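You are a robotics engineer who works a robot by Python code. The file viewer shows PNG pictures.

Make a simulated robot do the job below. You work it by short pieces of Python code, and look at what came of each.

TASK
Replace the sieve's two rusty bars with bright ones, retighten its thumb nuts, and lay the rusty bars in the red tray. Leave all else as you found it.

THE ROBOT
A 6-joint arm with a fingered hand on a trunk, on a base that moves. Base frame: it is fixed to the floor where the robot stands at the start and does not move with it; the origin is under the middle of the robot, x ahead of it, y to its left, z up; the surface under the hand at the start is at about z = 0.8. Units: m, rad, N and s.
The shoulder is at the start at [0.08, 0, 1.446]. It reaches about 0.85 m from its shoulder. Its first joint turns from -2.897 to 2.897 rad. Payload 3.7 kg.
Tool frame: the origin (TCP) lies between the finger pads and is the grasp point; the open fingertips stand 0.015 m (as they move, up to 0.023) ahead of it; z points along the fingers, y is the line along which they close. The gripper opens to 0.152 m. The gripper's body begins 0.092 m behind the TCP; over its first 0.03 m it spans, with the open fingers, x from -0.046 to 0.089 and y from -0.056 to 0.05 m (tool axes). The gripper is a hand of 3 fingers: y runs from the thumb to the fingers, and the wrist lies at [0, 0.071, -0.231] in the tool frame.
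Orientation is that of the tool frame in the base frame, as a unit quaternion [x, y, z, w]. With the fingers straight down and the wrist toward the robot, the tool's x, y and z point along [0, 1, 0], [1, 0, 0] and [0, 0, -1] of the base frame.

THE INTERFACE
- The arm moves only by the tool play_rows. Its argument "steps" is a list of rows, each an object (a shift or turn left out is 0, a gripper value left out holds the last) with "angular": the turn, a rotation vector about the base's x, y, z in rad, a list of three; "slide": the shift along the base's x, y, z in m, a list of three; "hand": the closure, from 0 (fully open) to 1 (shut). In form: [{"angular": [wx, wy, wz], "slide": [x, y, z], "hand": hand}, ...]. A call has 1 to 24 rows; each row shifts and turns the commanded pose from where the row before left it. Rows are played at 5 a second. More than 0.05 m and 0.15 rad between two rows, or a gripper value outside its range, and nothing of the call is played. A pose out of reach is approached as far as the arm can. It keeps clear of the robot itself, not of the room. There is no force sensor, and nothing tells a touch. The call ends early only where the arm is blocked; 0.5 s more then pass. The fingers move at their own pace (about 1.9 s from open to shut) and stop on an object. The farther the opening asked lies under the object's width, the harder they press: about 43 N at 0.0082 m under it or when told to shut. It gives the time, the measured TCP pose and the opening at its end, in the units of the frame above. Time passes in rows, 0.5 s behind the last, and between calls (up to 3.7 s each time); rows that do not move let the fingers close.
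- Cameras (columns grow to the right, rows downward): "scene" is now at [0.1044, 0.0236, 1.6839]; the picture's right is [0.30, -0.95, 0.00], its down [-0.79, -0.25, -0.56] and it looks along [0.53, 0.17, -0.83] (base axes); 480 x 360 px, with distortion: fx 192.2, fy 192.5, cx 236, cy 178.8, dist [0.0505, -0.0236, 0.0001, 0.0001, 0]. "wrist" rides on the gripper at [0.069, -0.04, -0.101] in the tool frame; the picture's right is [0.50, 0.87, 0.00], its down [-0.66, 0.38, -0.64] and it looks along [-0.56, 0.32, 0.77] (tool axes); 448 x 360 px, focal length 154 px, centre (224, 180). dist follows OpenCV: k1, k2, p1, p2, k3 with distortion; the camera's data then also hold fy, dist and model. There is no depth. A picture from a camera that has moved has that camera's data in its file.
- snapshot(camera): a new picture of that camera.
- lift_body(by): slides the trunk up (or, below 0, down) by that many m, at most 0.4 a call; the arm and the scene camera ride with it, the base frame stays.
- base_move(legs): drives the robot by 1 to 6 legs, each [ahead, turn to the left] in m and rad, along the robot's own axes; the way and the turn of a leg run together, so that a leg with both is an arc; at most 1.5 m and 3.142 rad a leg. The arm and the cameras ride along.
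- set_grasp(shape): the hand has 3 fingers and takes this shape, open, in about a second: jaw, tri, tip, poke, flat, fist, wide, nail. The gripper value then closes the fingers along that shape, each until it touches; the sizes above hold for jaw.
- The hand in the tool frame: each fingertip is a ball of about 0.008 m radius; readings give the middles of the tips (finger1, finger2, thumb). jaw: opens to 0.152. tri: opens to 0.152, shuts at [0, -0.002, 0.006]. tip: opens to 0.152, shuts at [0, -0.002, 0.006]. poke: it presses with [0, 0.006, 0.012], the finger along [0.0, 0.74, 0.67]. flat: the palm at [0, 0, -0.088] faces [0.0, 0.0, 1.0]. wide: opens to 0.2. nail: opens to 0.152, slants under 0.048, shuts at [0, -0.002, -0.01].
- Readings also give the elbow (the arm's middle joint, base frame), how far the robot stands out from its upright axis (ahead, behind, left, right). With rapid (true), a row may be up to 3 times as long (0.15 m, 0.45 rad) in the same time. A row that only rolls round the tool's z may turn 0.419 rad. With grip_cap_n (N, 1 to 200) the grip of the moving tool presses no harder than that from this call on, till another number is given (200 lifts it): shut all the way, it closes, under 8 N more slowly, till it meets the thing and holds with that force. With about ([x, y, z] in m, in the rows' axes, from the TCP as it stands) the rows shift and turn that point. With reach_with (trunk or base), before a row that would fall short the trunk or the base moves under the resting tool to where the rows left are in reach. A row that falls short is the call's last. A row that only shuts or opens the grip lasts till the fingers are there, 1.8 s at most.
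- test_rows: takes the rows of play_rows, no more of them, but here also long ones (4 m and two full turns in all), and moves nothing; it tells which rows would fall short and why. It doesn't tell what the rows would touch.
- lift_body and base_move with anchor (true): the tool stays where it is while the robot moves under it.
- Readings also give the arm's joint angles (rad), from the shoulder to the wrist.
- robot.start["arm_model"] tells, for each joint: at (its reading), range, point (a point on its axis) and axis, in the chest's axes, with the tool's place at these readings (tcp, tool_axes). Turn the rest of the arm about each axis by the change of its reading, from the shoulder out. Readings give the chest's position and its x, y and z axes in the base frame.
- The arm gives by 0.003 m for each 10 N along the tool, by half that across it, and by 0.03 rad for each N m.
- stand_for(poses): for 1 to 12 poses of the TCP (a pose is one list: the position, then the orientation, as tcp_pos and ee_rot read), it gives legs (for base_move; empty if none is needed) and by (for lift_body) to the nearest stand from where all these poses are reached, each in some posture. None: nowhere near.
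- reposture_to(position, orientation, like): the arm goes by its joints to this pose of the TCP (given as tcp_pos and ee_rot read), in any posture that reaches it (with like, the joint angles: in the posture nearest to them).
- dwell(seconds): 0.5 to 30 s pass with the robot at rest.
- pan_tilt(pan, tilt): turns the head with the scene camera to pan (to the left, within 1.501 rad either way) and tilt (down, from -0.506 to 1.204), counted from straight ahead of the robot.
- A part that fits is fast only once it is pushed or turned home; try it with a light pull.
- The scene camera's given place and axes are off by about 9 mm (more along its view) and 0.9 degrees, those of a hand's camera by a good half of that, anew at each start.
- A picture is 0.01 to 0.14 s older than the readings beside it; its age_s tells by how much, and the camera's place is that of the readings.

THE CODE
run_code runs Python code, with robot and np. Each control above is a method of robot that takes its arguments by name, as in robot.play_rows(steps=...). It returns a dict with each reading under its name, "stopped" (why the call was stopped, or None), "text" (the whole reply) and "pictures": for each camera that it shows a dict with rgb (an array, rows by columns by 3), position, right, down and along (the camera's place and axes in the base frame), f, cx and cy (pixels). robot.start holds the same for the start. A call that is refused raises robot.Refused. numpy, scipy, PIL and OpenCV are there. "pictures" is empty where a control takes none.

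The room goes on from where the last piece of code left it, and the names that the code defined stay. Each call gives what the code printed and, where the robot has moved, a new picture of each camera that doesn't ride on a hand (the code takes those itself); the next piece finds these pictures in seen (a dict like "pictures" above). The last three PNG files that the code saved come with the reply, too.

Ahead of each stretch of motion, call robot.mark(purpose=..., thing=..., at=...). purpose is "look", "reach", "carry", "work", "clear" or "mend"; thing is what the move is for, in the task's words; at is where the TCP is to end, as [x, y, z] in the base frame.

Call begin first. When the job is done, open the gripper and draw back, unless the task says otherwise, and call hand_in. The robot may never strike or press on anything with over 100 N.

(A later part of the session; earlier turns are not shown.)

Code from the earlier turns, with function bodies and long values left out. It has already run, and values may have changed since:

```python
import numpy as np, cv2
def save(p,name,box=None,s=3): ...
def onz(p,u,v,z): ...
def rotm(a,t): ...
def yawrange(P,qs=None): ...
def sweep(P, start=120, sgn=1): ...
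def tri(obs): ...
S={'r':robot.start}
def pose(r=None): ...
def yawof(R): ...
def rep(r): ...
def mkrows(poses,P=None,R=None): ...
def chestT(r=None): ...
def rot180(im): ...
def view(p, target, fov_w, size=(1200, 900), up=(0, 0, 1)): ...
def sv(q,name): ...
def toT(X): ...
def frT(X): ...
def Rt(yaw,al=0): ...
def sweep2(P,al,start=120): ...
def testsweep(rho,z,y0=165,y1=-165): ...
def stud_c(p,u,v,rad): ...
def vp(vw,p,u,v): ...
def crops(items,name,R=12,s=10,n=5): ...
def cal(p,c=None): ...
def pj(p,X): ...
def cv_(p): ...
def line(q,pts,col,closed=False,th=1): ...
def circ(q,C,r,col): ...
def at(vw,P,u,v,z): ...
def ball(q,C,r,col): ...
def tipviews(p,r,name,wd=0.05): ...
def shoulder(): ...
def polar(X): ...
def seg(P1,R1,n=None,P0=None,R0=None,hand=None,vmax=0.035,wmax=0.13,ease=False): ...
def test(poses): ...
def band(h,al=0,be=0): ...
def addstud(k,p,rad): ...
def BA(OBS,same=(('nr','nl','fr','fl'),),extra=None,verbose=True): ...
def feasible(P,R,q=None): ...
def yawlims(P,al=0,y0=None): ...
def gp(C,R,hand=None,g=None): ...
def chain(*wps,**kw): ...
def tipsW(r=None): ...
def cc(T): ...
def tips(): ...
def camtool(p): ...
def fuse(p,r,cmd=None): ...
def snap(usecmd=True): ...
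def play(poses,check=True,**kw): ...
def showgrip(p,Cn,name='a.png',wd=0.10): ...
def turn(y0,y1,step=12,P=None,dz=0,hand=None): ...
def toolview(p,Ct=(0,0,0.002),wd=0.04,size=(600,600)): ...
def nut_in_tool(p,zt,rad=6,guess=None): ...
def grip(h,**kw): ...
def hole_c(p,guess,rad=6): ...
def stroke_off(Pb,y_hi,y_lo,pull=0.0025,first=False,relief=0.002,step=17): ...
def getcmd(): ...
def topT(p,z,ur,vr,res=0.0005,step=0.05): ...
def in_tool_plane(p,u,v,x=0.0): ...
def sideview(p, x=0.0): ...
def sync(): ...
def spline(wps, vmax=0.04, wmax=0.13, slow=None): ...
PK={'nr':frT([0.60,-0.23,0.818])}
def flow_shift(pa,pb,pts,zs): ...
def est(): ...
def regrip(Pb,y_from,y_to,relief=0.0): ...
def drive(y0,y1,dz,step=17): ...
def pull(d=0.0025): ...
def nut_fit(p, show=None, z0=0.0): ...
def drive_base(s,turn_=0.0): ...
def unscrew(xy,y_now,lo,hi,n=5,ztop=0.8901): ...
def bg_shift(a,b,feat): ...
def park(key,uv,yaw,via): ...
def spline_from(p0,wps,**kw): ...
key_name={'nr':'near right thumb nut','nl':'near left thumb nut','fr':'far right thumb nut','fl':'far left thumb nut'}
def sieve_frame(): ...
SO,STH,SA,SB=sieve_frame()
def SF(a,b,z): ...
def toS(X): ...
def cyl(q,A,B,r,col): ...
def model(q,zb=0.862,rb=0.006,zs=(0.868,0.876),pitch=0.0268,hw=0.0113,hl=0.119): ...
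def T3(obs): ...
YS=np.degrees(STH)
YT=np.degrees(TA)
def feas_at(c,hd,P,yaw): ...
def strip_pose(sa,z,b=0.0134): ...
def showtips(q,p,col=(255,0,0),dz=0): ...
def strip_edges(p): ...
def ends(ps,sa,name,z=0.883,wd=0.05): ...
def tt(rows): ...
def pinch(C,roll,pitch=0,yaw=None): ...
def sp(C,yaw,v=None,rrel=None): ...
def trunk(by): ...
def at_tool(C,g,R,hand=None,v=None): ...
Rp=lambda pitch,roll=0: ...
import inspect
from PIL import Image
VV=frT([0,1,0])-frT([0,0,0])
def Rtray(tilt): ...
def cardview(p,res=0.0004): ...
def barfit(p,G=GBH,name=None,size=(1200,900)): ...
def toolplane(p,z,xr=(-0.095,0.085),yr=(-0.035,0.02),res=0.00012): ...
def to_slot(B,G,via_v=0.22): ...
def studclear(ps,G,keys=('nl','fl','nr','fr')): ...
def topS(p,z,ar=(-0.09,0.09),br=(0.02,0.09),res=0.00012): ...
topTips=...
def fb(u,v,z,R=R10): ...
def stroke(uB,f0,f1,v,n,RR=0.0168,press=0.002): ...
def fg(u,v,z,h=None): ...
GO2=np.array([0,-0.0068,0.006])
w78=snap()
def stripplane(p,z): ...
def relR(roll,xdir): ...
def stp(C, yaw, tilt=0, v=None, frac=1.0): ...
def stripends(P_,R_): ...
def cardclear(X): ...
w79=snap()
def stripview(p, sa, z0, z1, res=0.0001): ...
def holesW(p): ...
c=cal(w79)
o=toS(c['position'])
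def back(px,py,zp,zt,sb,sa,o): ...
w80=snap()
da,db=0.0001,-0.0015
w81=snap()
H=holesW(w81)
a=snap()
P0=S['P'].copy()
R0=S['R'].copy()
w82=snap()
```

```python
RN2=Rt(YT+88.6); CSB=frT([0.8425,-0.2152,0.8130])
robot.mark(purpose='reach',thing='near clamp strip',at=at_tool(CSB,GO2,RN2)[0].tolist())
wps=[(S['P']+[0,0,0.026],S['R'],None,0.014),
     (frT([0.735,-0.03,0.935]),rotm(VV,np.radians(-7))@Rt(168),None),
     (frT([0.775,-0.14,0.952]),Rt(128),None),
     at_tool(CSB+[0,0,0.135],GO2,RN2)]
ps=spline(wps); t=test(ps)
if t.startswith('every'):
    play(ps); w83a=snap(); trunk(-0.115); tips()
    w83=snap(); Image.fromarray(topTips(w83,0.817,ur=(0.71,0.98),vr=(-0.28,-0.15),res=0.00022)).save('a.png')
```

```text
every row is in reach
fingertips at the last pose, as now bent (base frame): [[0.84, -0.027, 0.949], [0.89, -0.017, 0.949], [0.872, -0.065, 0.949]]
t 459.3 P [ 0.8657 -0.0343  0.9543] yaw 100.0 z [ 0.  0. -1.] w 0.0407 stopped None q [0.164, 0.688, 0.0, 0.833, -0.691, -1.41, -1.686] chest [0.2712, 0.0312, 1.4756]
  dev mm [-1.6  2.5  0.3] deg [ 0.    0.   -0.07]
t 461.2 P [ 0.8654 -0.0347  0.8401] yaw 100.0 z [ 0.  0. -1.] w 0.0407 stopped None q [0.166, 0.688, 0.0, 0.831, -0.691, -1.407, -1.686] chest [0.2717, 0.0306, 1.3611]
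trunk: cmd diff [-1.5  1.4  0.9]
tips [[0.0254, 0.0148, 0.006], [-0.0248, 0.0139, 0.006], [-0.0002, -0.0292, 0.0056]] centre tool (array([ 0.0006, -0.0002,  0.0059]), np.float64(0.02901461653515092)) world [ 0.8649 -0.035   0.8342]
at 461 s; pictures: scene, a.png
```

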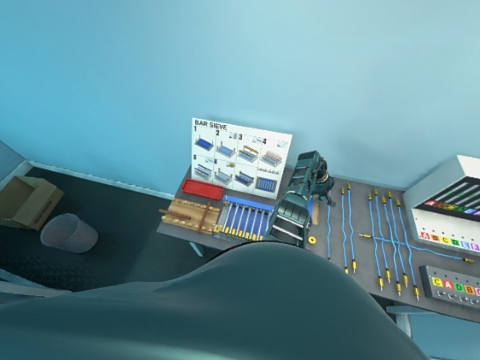

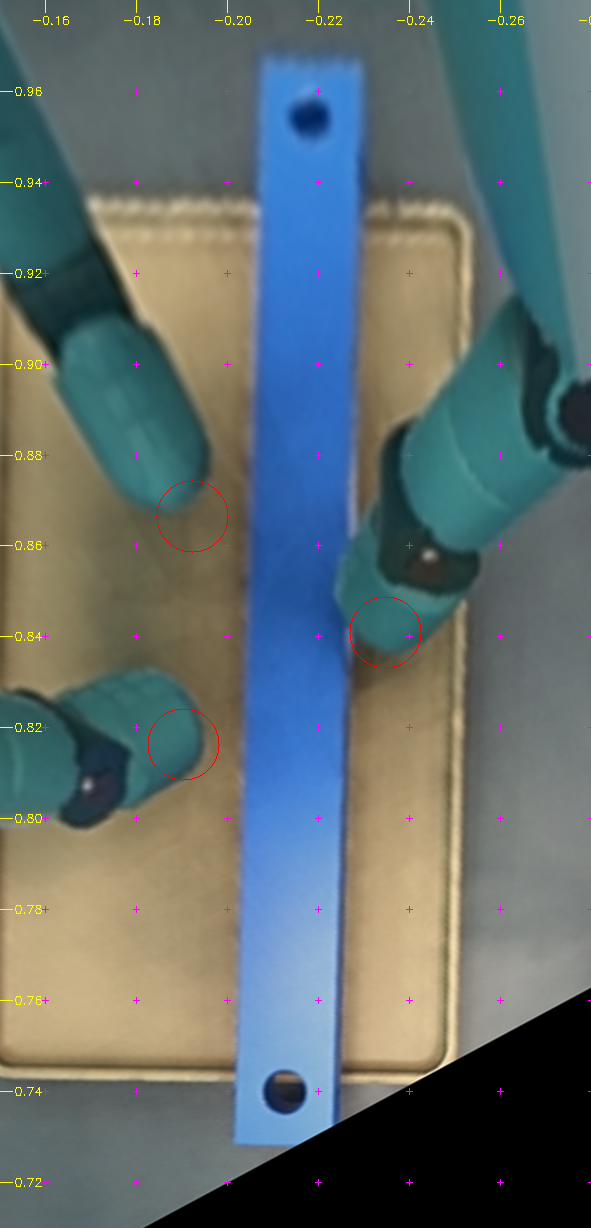

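```python
CSB=frT([0.8420,-0.2155,0.8125])
play([at_tool(CSB+[0,0,dz],GO2,RN2) for dz in (0.015,0.009,0.004,0.001,0.0)]); print([toT(x).round(4) for x in tipsW()])
grip(1.0,grip_cap_n=22); tips(); a=snap()
robot.mark(purpose='carry',thing='near clamp strip',at=(SF(-SA,0,0.885)).tolist())
P0=S['P'].copy()
play([(P0+[0,0,dz],RN2,None) for dz in (0.0006,0.0015,0.003,0.005,0.008,0.012)]); tips()
w84=snap()
Image.fromarray(np.vstack([stripplane(a,0.003),stripplane(w84,0.003),stripplane(w78,0.003)])).save('a.png')
```

```text
t 462.5 P [ 0.8673 -0.0373  0.8187] yaw 100.0 z [ 0.  0. -1.] w 0.0408 stopped None q [0.169, 0.731, 0.0, 0.663, -0.709, -1.311, -1.606] chest [0.2714, 0.0307, 1.3611]
  dev mm [ 0.5 -0.1  0.2] deg [ 0.    0.   -0.07]
[array([ 0.8176, -0.1947,  0.8125]), array([ 0.8678, -0.1956,  0.8127]), array([ 0.842 , -0.2381,  0.8131])]
t 463.6 P [ 0.8659 -0.0365  0.82  ] yaw 100.0 z [-0.002  0.002 -1.   ] w 0.0295 stopped None q [0.169, 0.733, 0.0, 0.656, -0.709, -1.311, -1.606] chest [0.2693, 0.0308, 1.3616]
  dev mm [-0.9  0.7  1.5] deg [ 0.1   0.12 -0.07]
tips [[0.0175, 0.0099, 0.007], [-0.0197, 0.0126, 0.0054], [0.0003, -0.0267, 0.0064]] centre tool (array([-0.0021, -0.0032,  0.0063]), np.float64(0.023619918759094263)) world [ 0.8686 -0.0393  0.8137]
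t 465.4 P [ 0.8656 -0.0369  0.8317] yaw 100.0 z [ 0.    -0.002 -1.   ] w 0.0279 stopped None q [0.168, 0.703, 0.0, 0.761, -0.7, -1.365, -1.651] chest [0.271, 0.0308, 1.3622]
  dev mm [-1.2  0.3  1.2] deg [-0.11 -0.01 -0.07]
tips [[0.0066, 0.0033, 0.0003], [-0.0074, 0.0046, 0.0001], [0.0004, -0.0283, 0.0067]] centre tool (array([-0.0018, -0.0115,  0.0024]), np.float64(0.016992845381441014)) world [ 0.8694 -0.0479  0.8293]
at 465 s; pictures: scene, a.png
```

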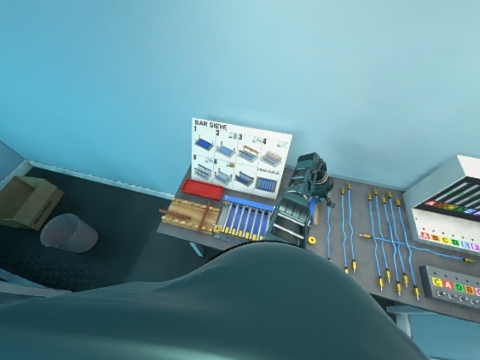

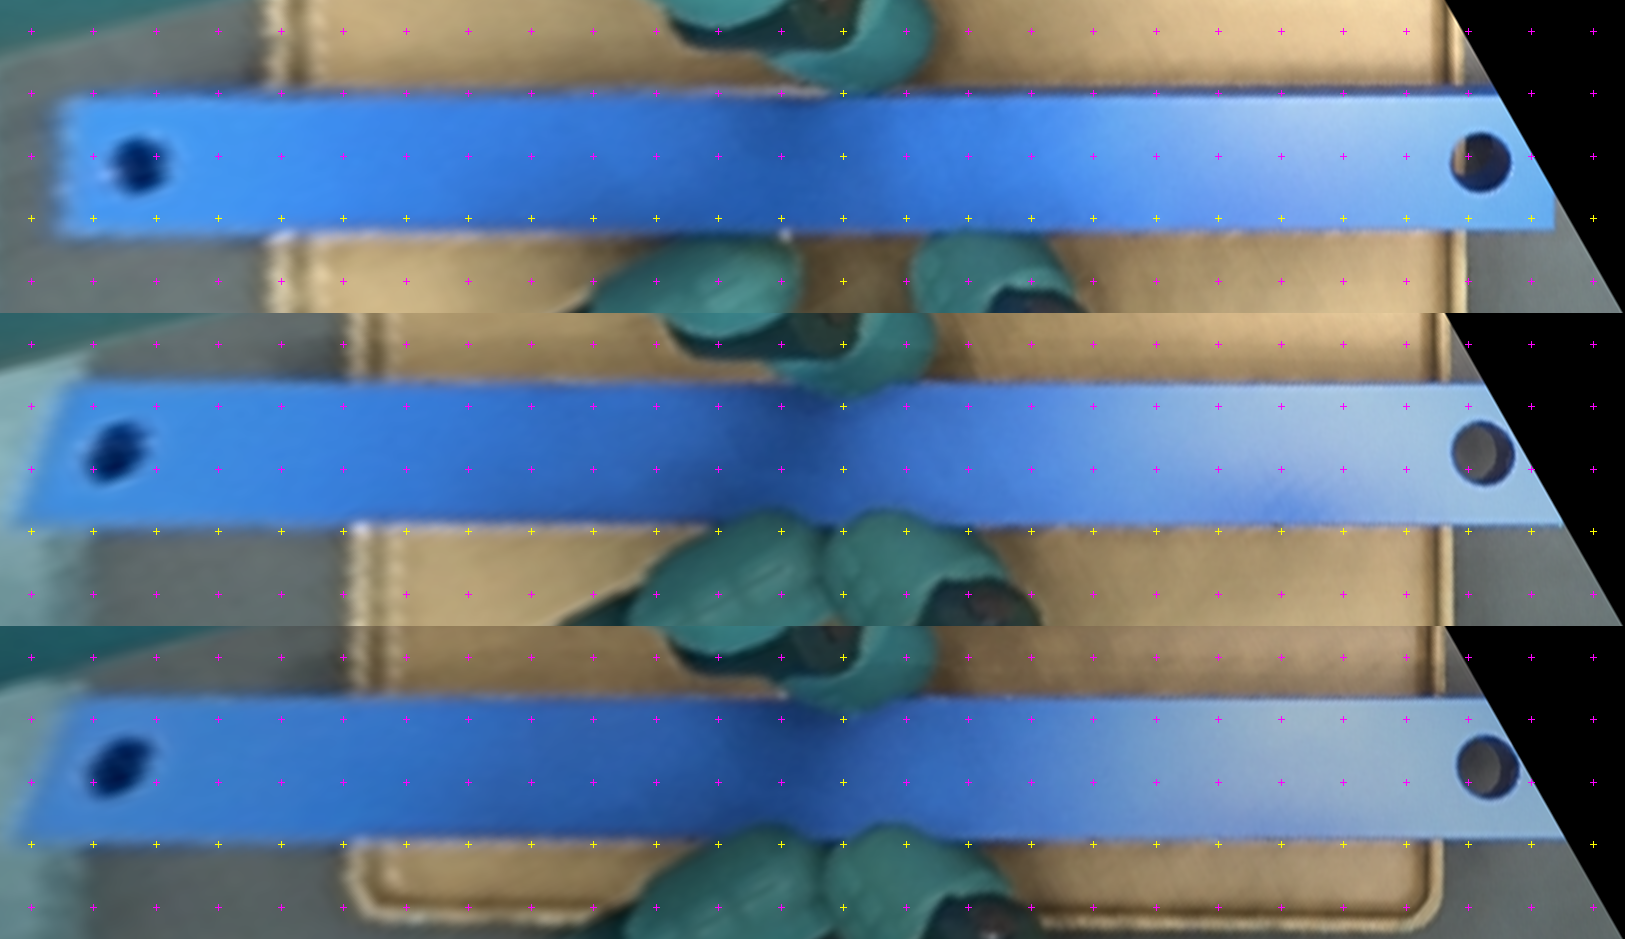

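```python
ST={'G':np.array([-0.0056,-0.0128,0.002]),'R':relR(12.5,[1,0.0015,0.0056])}
trunk(0.114)
drive_base(-0.166); tips()
print(toT(S['P']), S['r']['chest position'])
wps=[stp(frT([0.650,-0.165,0.945]),118,0,0.035,0.4),stp(frT([0.615,-0.07,0.938]),155,0.5,None,0.8),stp(frT([0.602,0.015,0.926]),184,1.2),
     stp(SF(-SA,0,0.914),YS+180,1.5,0.02),stp(SF(-SA,0,0.9050),YS+180,1.5,0.008)]
ps=spline(wps)
for P_,R_,_ in ps:
    E=stripends(P_,R_); print(toT(np.mean(E,0)).round(3),round(yawof(R_)),'umin',round(min(toT(e)[0] for e in E),3),'zmin',round(min(e[2] for e in E),3))
test(ps+[stp(SF(-SA,0,0.88),YS+180,0)])
print({k:v for k,v in S['r'].items() if k not in('text','pictures')})
```

```text
t 467.4 P [ 0.8677 -0.0367  0.9446] yaw 100.0 z [ 0.    -0.002 -1.   ] w 0.0279 stopped None q [0.169, 0.703, 0.0, 0.763, -0.7, -1.365, -1.653] chest [0.2705, 0.0307, 1.4748]
trunk: cmd diff [-0.5 -0.1  0.5]
t 469.0 P [ 0.7084 -0.0604  0.9423] yaw 100.1 z [-0.004 -0.    -1.   ] w 0.0279 stopped None q [0.169, 0.702, 0.0, 0.766, -0.7, -1.367, -1.655] chest [0.1142, 0.0074, 1.4752]
heading change 0.13938467614804317
sync mm [-160.7  -23.     0. ]
tips [[0.0066, 0.0033, 0.0003], [-0.0074, 0.0046, 0.0001], [0.0004, -0.0283, 0.0067]] centre tool (array([-0.0018, -0.0115,  0.0024]), np.float64(0.016992845381441014)) world [ 0.7122 -0.0714  0.9399]
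[ 0.6796 -0.1993  0.945 ] [0.1142, 0.0074, 1.4752]
[ 0.669 -0.193  0.94 ] 107 umin 0.55 zmin 0.937
[ 0.656 -0.175  0.941] 114 umin 0.537 zmin 0.938
[ 0.646 -0.156  0.941] 121 umin 0.53 zmin 0.939
[ 0.637 -0.138  0.94 ] 128 umin 0.526 zmin 0.938
[ 0.63  -0.12   0.939] 136 umin 0.525 zmin 0.936
[ 0.624 -0.102  0.937] 143 umin 0.527 zmin 0.935
[ 0.618 -0.083  0.935] 150 umin 0.531 zmin 0.933
[ 0.613 -0.063  0.933] 157 umin 0.538 zmin 0.931
[ 0.609 -0.042  0.931] 165 umin 0.546 zmin 0.929
[ 0.606 -0.02   0.929] 172 umin 0.556 zmin 0.926
[0.603 0.002 0.925] 179 umin 0.567 zmin 0.922
[0.602 0.023 0.919] -174 umin 0.579 zmin 0.916
[0.601 0.037 0.909] -170 umin 0.588 zmin 0.906
[0.601 0.037 0.901] -170 umin 0.588 zmin 0.898
every row is in reach
fingertips at the last pose, as now bent (base frame): [[0.568, 0.14, 0.878], [0.565, 0.154, 0.878], [0.599, 0.153, 0.878]]
{'stopped': None, 'time': 469.0, 'tcp_pos': [0.7084, -0.0604, 0.9423], 'ee_rot': [-0.088, 0.996, 0.0, -0.002], 'gripper_width': 0.0279, 'shape': 'jaw', 'fingertips': [[0.0066, 0.0033, 0.0003], [-0.0074, 0.0046, 0.0001], [0.0004, -0.0283, 0.0067]], 'joint angles': [0.169, 0.702, 0.0, 0.766, -0.7, -1.367, -1.655], 'elbow': [0.4382, 0.013, 1.239], 'trunk travel left (down, up)': [-0.835, 0.005], 'robot x, y, heading': [0.1055, 0.0078, 0.148], 'stands out': [0.637, 0.268, 0.304, 0.304], 'chest position': [0.1142, 0.0074, 1.4752], 'chest axes': [[0.9887, 0.15, -0.0033], [-0.15, 0.9887, 0.0001], [0.0033, 0.0004, 1.0]], 'head pan, tilt': [0.307, 0.979]}
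at 469 s; pictures: scene
```

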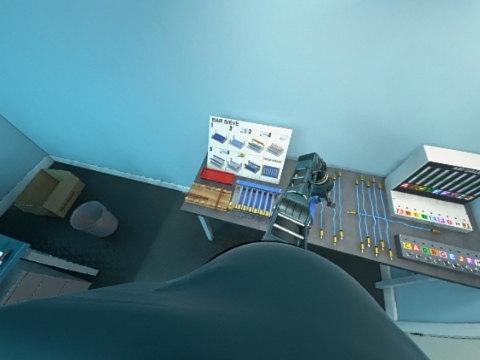

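```python
play(ps); tips()
w85=snap(); H=holesW(w85); print([toS(h).round(4) for h in H], toS(cal(w85)['position']))
Image.fromarray(stripview(w85,-SA,H[0][2],H[1][2])).save('a.png'); save(w85,'b.png')
```

```text
t 472.3 P [0.5696 0.1484 0.904 ] yaw -169.4 z [ 0.21   0.064 -0.976] w 0.0278 stopped None q [-0.218, -0.044, 0.0, 1.679, -0.195, -0.733, -2.869] chest [0.111, 0.0049, 1.4742]
  dev mm [-0.4  0.5 -0.1] deg [ 0.18 -0.07  0.21]
tips [[0.0066, 0.0048, -0.0002], [-0.0074, 0.0046, 0.0001], [0.0004, -0.0283, 0.0067]] centre tool (array([-0.0002, -0.0111,  0.0022]), np.float64(0.017247918969835525)) world [0.5809 0.1507 0.9032]
[array([-0.0654, -0.1073,  0.9022]), array([-0.0657,  0.1083,  0.9082])] [-0.0619 -0.0786  1.0179]
at 472 s; pictures: scene, a.png, b.png
```

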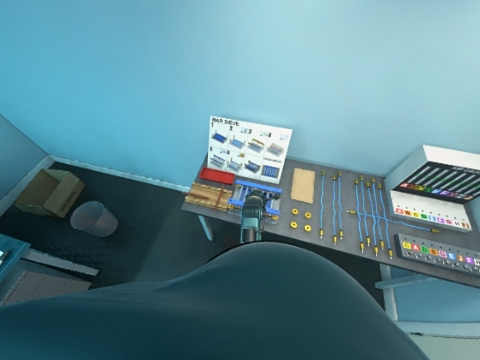

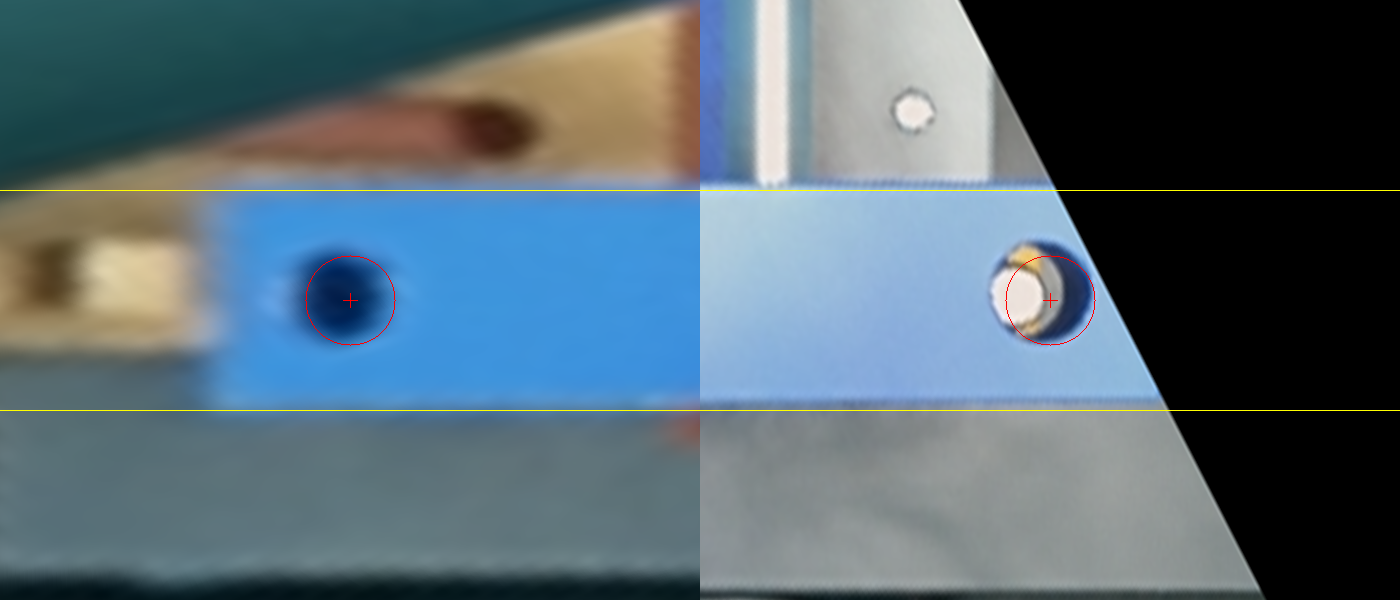

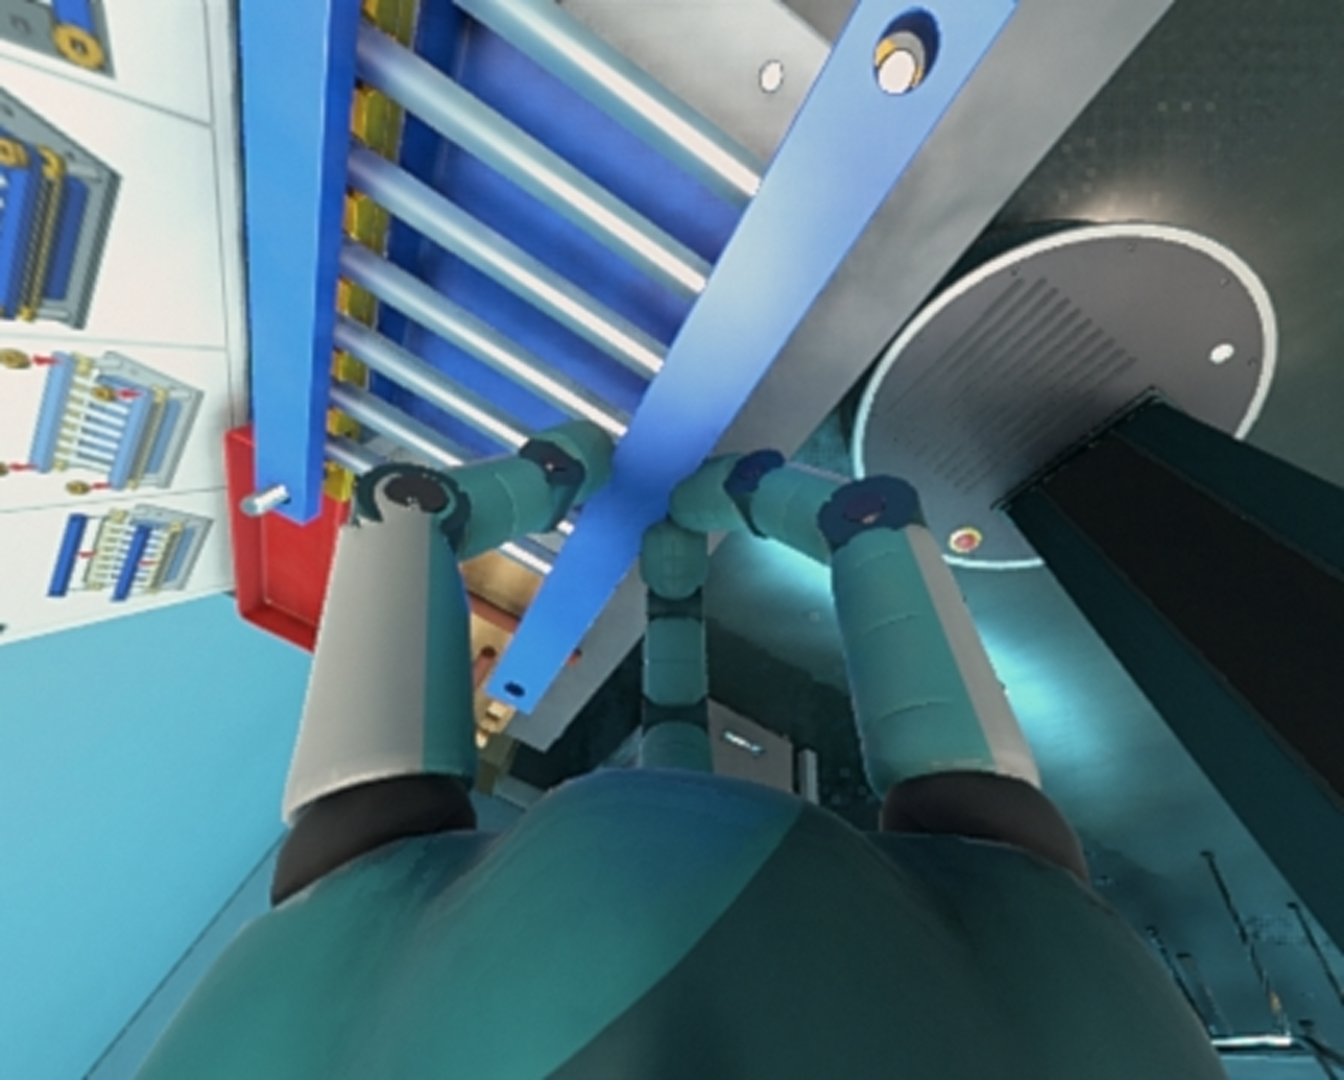

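```python
da,db=-0.0005,-0.0009
play([stp(SF(-SA+da,db,z),YS+180,1.5) for z in (0.9035,0.902,0.9004,0.8988,0.8972,0.8958)])
w86=snap(); H=holesW(w86); print([toS(h).round(4) for h in H])
Image.fromarray(stripview(w86,-SA,H[0][2],H[1][2])).save('a.png')
Image.fromarray(np.vstack([stripplane(w85,0.003),stripplane(w86,0.003)])).save('c.png')
```

```text
t 474.3 P [0.5699 0.1471 0.8949] yaw -169.5 z [ 0.21   0.063 -0.976] w 0.0278 stopped None q [-0.22, -0.04, 0.0, 1.639, -0.206, -0.698, -2.854] chest [0.1109, 0.005, 1.4742]
  dev mm [0.2 0.2 0. ] deg [ 0.19 -0.08  0.14]
[array([-0.0657, -0.1075,  0.893 ]), array([-0.0659,  0.108 ,  0.899 ])]
at 474 s; pictures: scene, a.png, c.png
```

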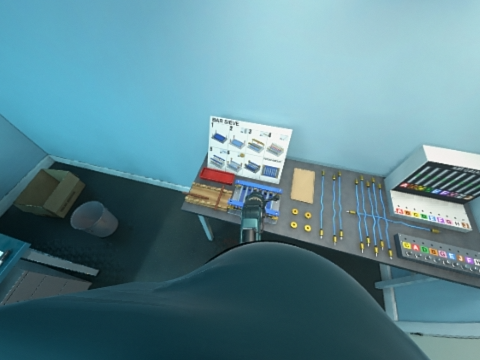

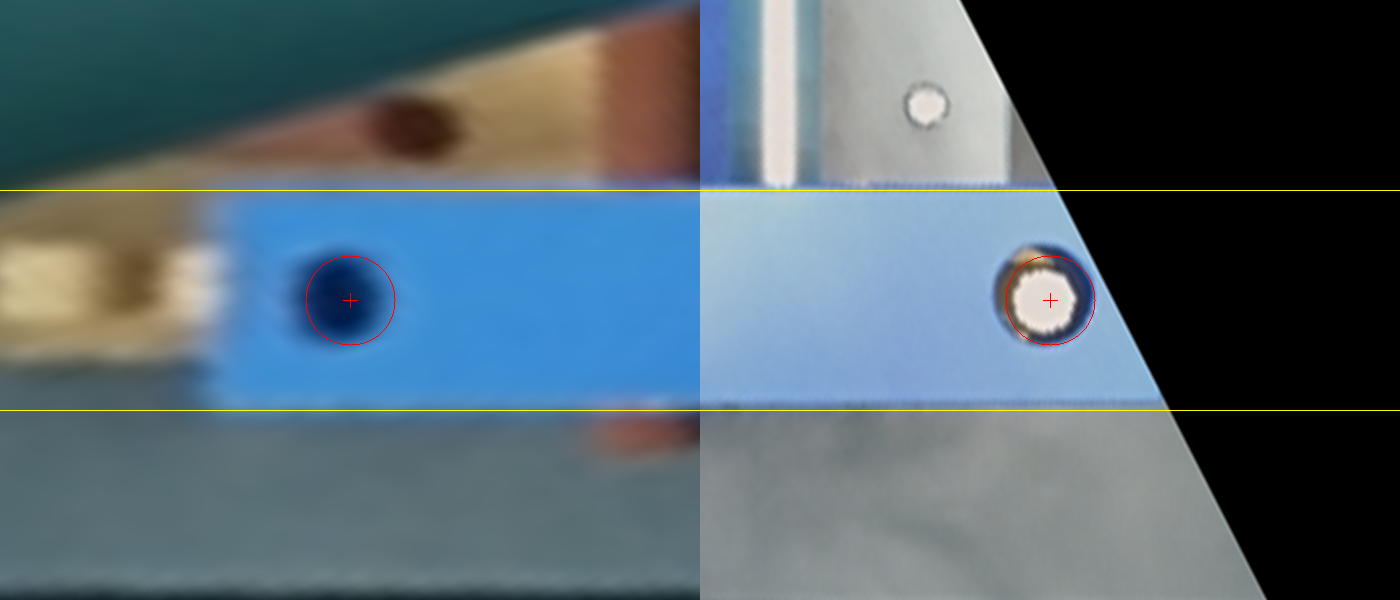

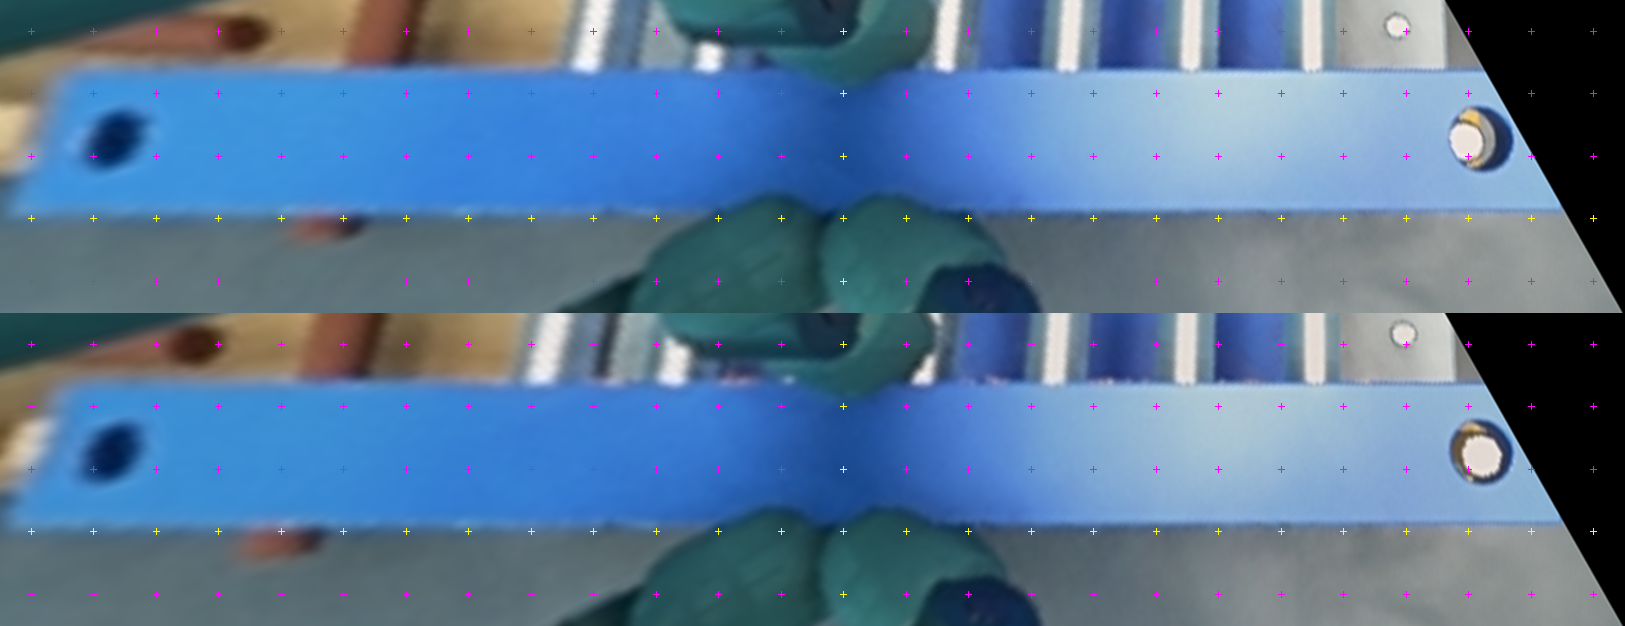

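```python
da,db=-0.0008,-0.0014
play([stp(SF(-SA+da,db,0.8958-0.0028*(1-t_/1.5)-0.0003),YS+180,t_) for t_ in (1.2,0.9,0.6,0.3,0.0)]+[stp(SF(-SA+da,db,z),YS+180,0) for z in (0.8912,0.8895)])
w87=snap(); H=holesW(w87); print([toS(h).round(4) for h in H])
Image.fromarray(stripview(w87,-SA,H[0][2],H[1][2])).save('a.png')
```

```text
t 476.0 P [0.5694 0.1461 0.889 ] yaw -169.1 z [ 0.213  0.033 -0.976] w 0.0277 stopped None q [-0.236, -0.037, 0.0, 1.616, -0.257, -0.691, -2.827] chest [0.111, 0.0051, 1.4742]
  dev mm [-0.1 -0.2  0.3] deg [-0.12  0.04  0.11]
[array([-0.0664, -0.1088,  0.8901]), array([-0.0667,  0.1069,  0.8898])]
at 476 s; pictures: scene, a.png
```

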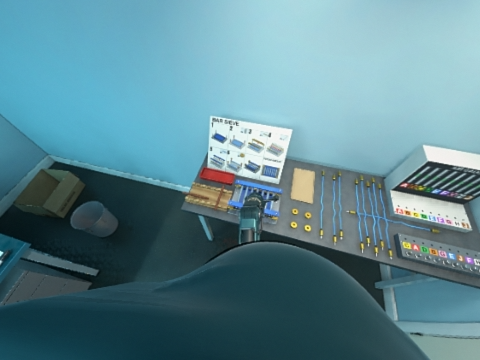

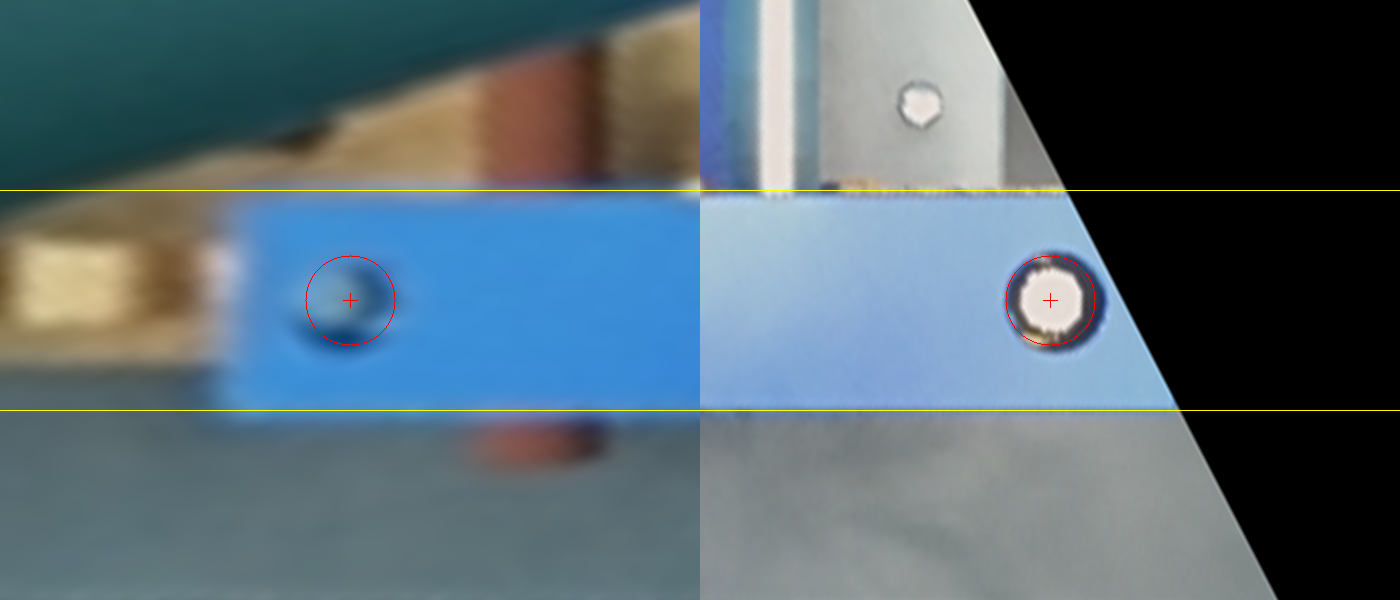

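```python
play([stp(SF(-SA-0.0006,-0.0012,z),YS+180,0) for z in (0.887,0.884,0.8815,0.8797)])
robot.mark(purpose='clear',thing='near clamp strip',at=(S['P']+[0,0,0.04]).tolist())
P0=S['P'].copy(); R0=S['R'].copy()
play([(P0,R0,0.73),(P0+[0,0,0.002],R0,None),(P0+[0,0,0.005],R0,None)]); tips()
w88=snap()
Image.fromarray(stripview(w88,-SA,0.8765,0.8765)).save('a.png'); save(w88,'b.png')
print(PK,key_name)
```

```text
t 477.3 P [0.5699 0.1463 0.8798] yaw -169.1 z [ 0.213  0.033 -0.976] w 0.0277 stopped None q [-0.236, -0.033, 0.0, 1.576, -0.267, -0.654, -2.812] chest [0.1109, 0.0051, 1.4742]
  dev mm [ 0.3 -0.2  0.9] deg [-0.12  0.04  0.11]
t 478.9 P [0.5687 0.1455 0.8844] yaw -169.1 z [ 0.213  0.033 -0.976] w 0.0407 stopped None q [-0.236, -0.037, 0.0, 1.595, -0.262, -0.67, -2.819] chest [0.1105, 0.0049, 1.4742]
  dev mm [-0.9 -1.   0.5] deg [-0.12  0.04  0.11]
tips [[0.0251, 0.0149, 0.0068], [-0.0252, 0.0145, 0.0064], [-0.0004, -0.029, 0.0058]] centre tool (array([0.0001, 0.0001, 0.0063]), np.float64(0.029088961173479855)) world [0.5696 0.1456 0.8782]
{'nr': array([ 0.6337, -0.1062,  0.8158]), 'nl': array([ 0.6214, -0.0454,  0.815 ]), 'fr': array([ 0.7004, -0.0927,  0.8153]), 'fl': array([ 0.6881, -0.0319,  0.8153])} {'nr': 'near right thumb nut', 'nl': 'near left thumb nut', 'fr': 'far right thumb nut', 'fl': 'far left thumb nut'}
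at 479 s; pictures: scene, a.png, b.png
```

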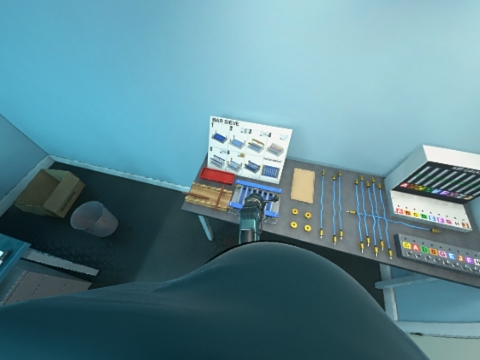

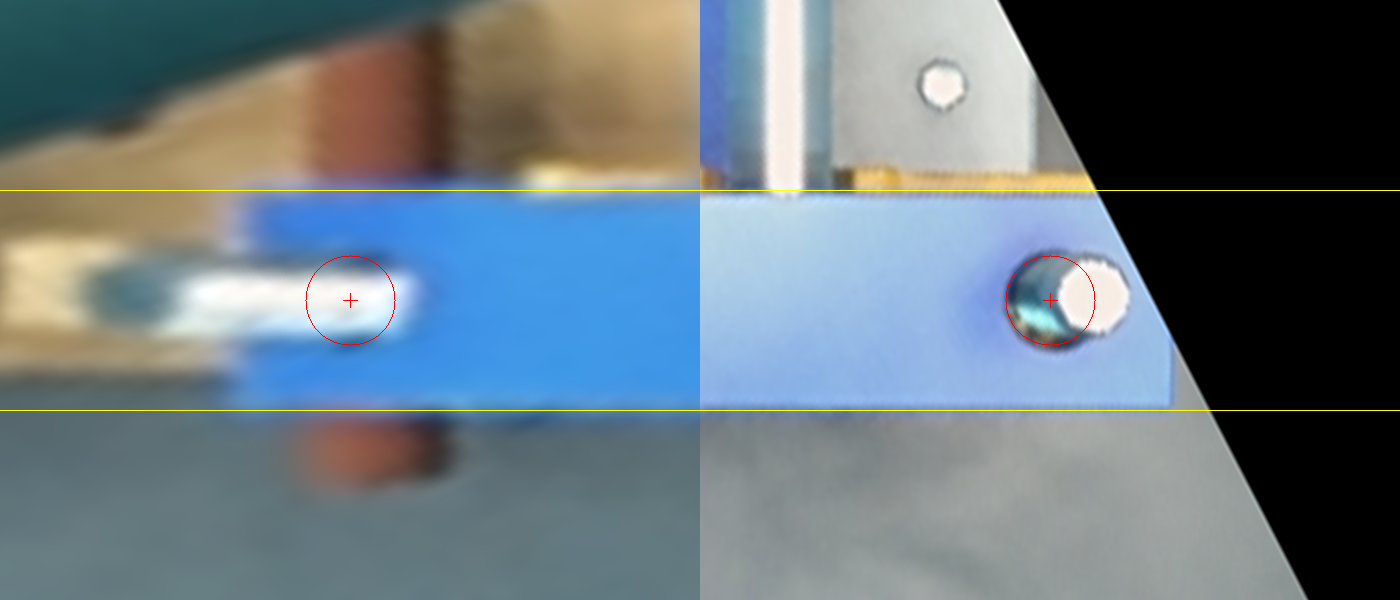

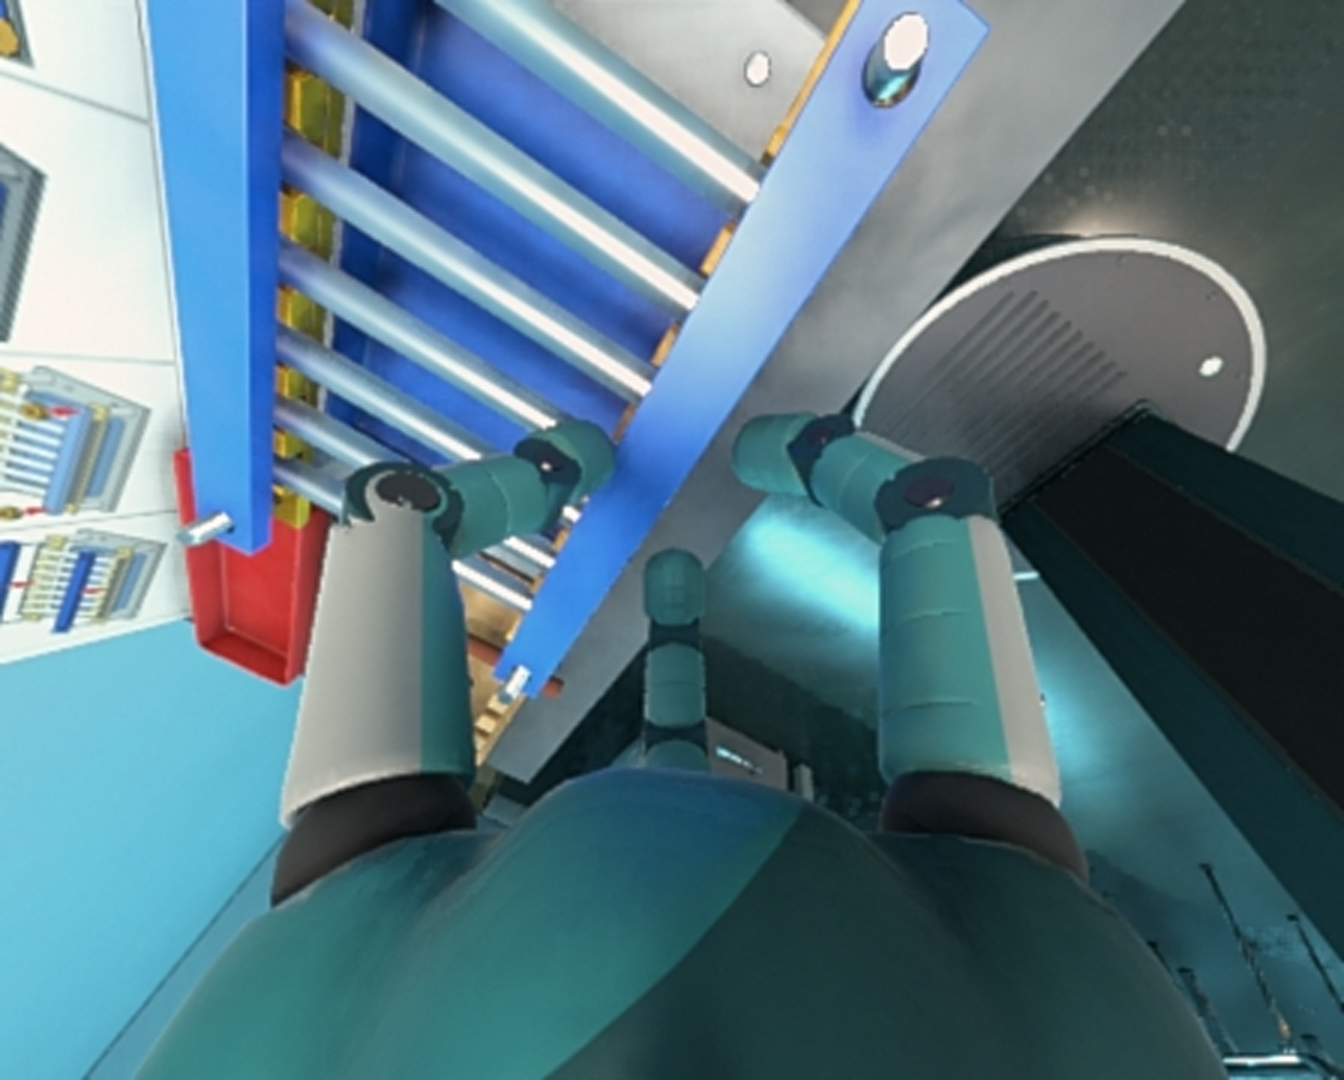

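```python
XY={'nr':(0.6021,0.0492),'nl':(0.5610,0.2609),'fr':(0.7312,0.0733),'fl':(0.6920,0.2852)}
print(polar(np.r_[XY['nr'],0.893]))
for z in (0.8928,0.895,0.899,0.902,0.91,0.93): print(z,yawlims(np.r_[XY['nr'],z]))
for k in PK: print(k,yawlims(PK[k]),polar(PK[k]))
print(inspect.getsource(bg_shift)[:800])
```

```text
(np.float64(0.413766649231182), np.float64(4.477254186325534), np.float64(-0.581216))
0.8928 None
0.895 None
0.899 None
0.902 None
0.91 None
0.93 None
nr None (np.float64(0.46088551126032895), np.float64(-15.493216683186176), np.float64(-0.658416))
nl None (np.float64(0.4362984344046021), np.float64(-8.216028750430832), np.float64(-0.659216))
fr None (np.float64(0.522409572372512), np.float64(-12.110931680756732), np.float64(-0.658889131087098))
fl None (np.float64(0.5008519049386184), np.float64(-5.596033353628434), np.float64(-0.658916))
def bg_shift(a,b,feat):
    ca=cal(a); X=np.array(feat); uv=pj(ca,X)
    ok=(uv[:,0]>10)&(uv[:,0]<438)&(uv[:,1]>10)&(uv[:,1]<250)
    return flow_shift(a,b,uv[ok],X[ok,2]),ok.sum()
at 479 s; pictures: none, as the robot has not moved
```

```python
def yawrange(P,y0=150):
    P=np.array(P); out=[]
    def ok(y1):
        n=max(1,int(np.ceil(abs(y1-y0)/22)))
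        ps=[(P,Rt(y0),None)]+[(P,Rt(y0+(y1-y0)*s),None) for s in np.arange(1,n+1)/n]
        return robot.test_rows(steps=mkrows(ps))['text']
    for lo,hi in ((y0,y0+70),(y0,y0-340)):
        for _ in range(8):
            m=(lo+hi)/2
            if ok(m).startswith('every'): lo=m
            else: hi=m
        out.append((round(lo),ok(hi)[18:90]))
    return out
for z in (0.8928,0.899,0.903,0.915): print(z,yawrange(np.r_[XY['nr'],z]))
```

```text
0.8928 [(182, 'row 3 (row 3: joint 6 at its end (1 is at the shoulder); short by 0.001 '), (-173, 'row 16 (row 16: joint 6 at its end (1 is at the shoulder); short by 0.00')]
0.899 [(182, 'row 3 (row 3: joint 6 at its end (1 is at the shoulder); short by 0.001 '), (-173, 'row 16 (row 16: joint 6 at its end (1 is at the shoulder); short by 0.00')]
0.903 [(182, 'row 3 (row 3: joint 6 at its end (1 is at the shoulder); short by 0.001 '), (26, 'row 7 (row 7: joint 5 at its end (1 is at the shoulder); short by 0.002 ')]
0.915 [(182, 'row 3 (row 3: joint 6 at its end (1 is at the shoulder); short by 0.001 '), (49, 'row 6 (row 6: joint 5 at its end (1 is at the shoulder); short by 0.001 ')]
at 479 s; pictures: scene
```

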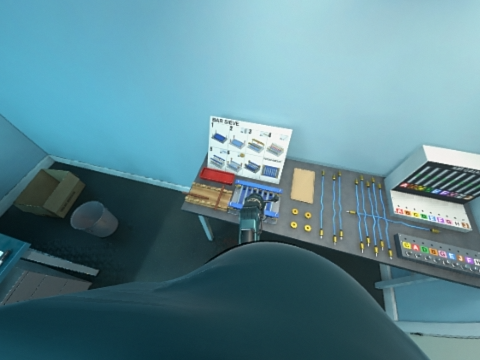

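```python
robot.mark(purpose='reach',thing='near right thumb nut',at=(PK['nr']+[0,0,0.001]).tolist())
wps=[(S['P']+[0,0,0.022],S['R'],None,0.014),(frT([0.598,-0.03,0.932]),Rt(176),None,0.03)]
play(spline(wps))
r=robot.set_grasp(shape='tri'); rep(r)
wps=[(frT([0.60,-0.16,0.915]),Rt(156),0.70,0.04),(PK['nr']+[0,0,0.06],Rt(142),0.70,0.03),(PK['nr']+[0,0,0.028],Rt(140),0.70,0.016)]
play(spline(wps)); tips()
w89=snap()
def nuttop(p,C,z,wd=0.05,res=0.0001,r=0.0148):
    c=cal(p); xs=np.arange(C[0]+wd,C[0]-wd,-res); ys=np.arange(C[1]+wd,C[1]-wd,-res); Y,X=np.meshgrid(ys,xs)
    uv=pj(c,np.stack([X.ravel(),Y.ravel(),np.full(X.size,z)],1)).astype(np.float32)
    im=cv2.remap(np.ascontiguousarray(p['rgb']),uv[:,0].reshape(X.shape),uv[:,1].reshape(X.shape),cv2.INTER_CUBIC)
    n=int(round(wd/res)); cv2.circle(im,(n,n),int(r/res),(255,0,0),1); cv2.circle(im,(n,n),int(0.004/res),(255,0,0),1); cv2.drawMarker(im,(n,n),(255,0,0),cv2.MARKER_CROSS,15,1)
    return im
def nut_at(p,C,z,rad=5):
    c=cal(p); u,v=pj(c,np.r_[C[:2],z])[0]; u,v=stud_c(p,u,v,rad); return onz(c,u,v,z)
Cn=nut_at(w89,PK['nr'],0.814); print(Cn,Cn-PK['nr'])
Image.fromarray(nuttop(w89,Cn,0.814)).save('a.png'); save(w89,'b.png')
```

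```text
t 481.2 P [0.5947 0.0892 0.9316] yaw 176.1 z [-0.003  0.    -1.   ] w 0.0407 stopped None q [-0.07, 0.133, 0.0, 1.653, -0.204, -1.117, -2.827] chest [0.1105, 0.0052, 1.4742]
  dev mm [ 2.7 -0.2 -0.4] deg [0.01 0.16 0.11]
t 482.1 P [0.5951 0.0891 0.9316] yaw 176.1 z [-0.001  0.001 -1.   ] w 0.1422 stopped None q [-0.07, 0.133, 0.0, 1.653, -0.204, -1.117, -2.827] chest [0.1108, 0.0049, 1.4742]
t 484.4 P [ 0.6342 -0.1065  0.843 ] yaw 140.2 z [-0.001 -0.003 -1.   ] w 0.0497 stopped None q [0.351, 0.351, 0.0, 0.993, -0.459, -0.761, -2.409] chest [0.1112, 0.0046, 1.4742]
  dev mm [ 0.5 -0.3 -0.8] deg [-0.15  0.06  0.16]
tips [[0.0235, 0.0141, 0.0047], [-0.0239, 0.0144, 0.0056], [-0.0002, -0.0354, 0.005]] centre tool (array([-0.0003, -0.0049,  0.0051]), np.float64(0.030481963478584673)) world [ 0.6382 -0.1094  0.8379]
[ 0.6337 -0.1064  0.814 ] [-0.0001 -0.0002 -0.0018]
at 484 s; pictures: scene, a.png, b.png
```

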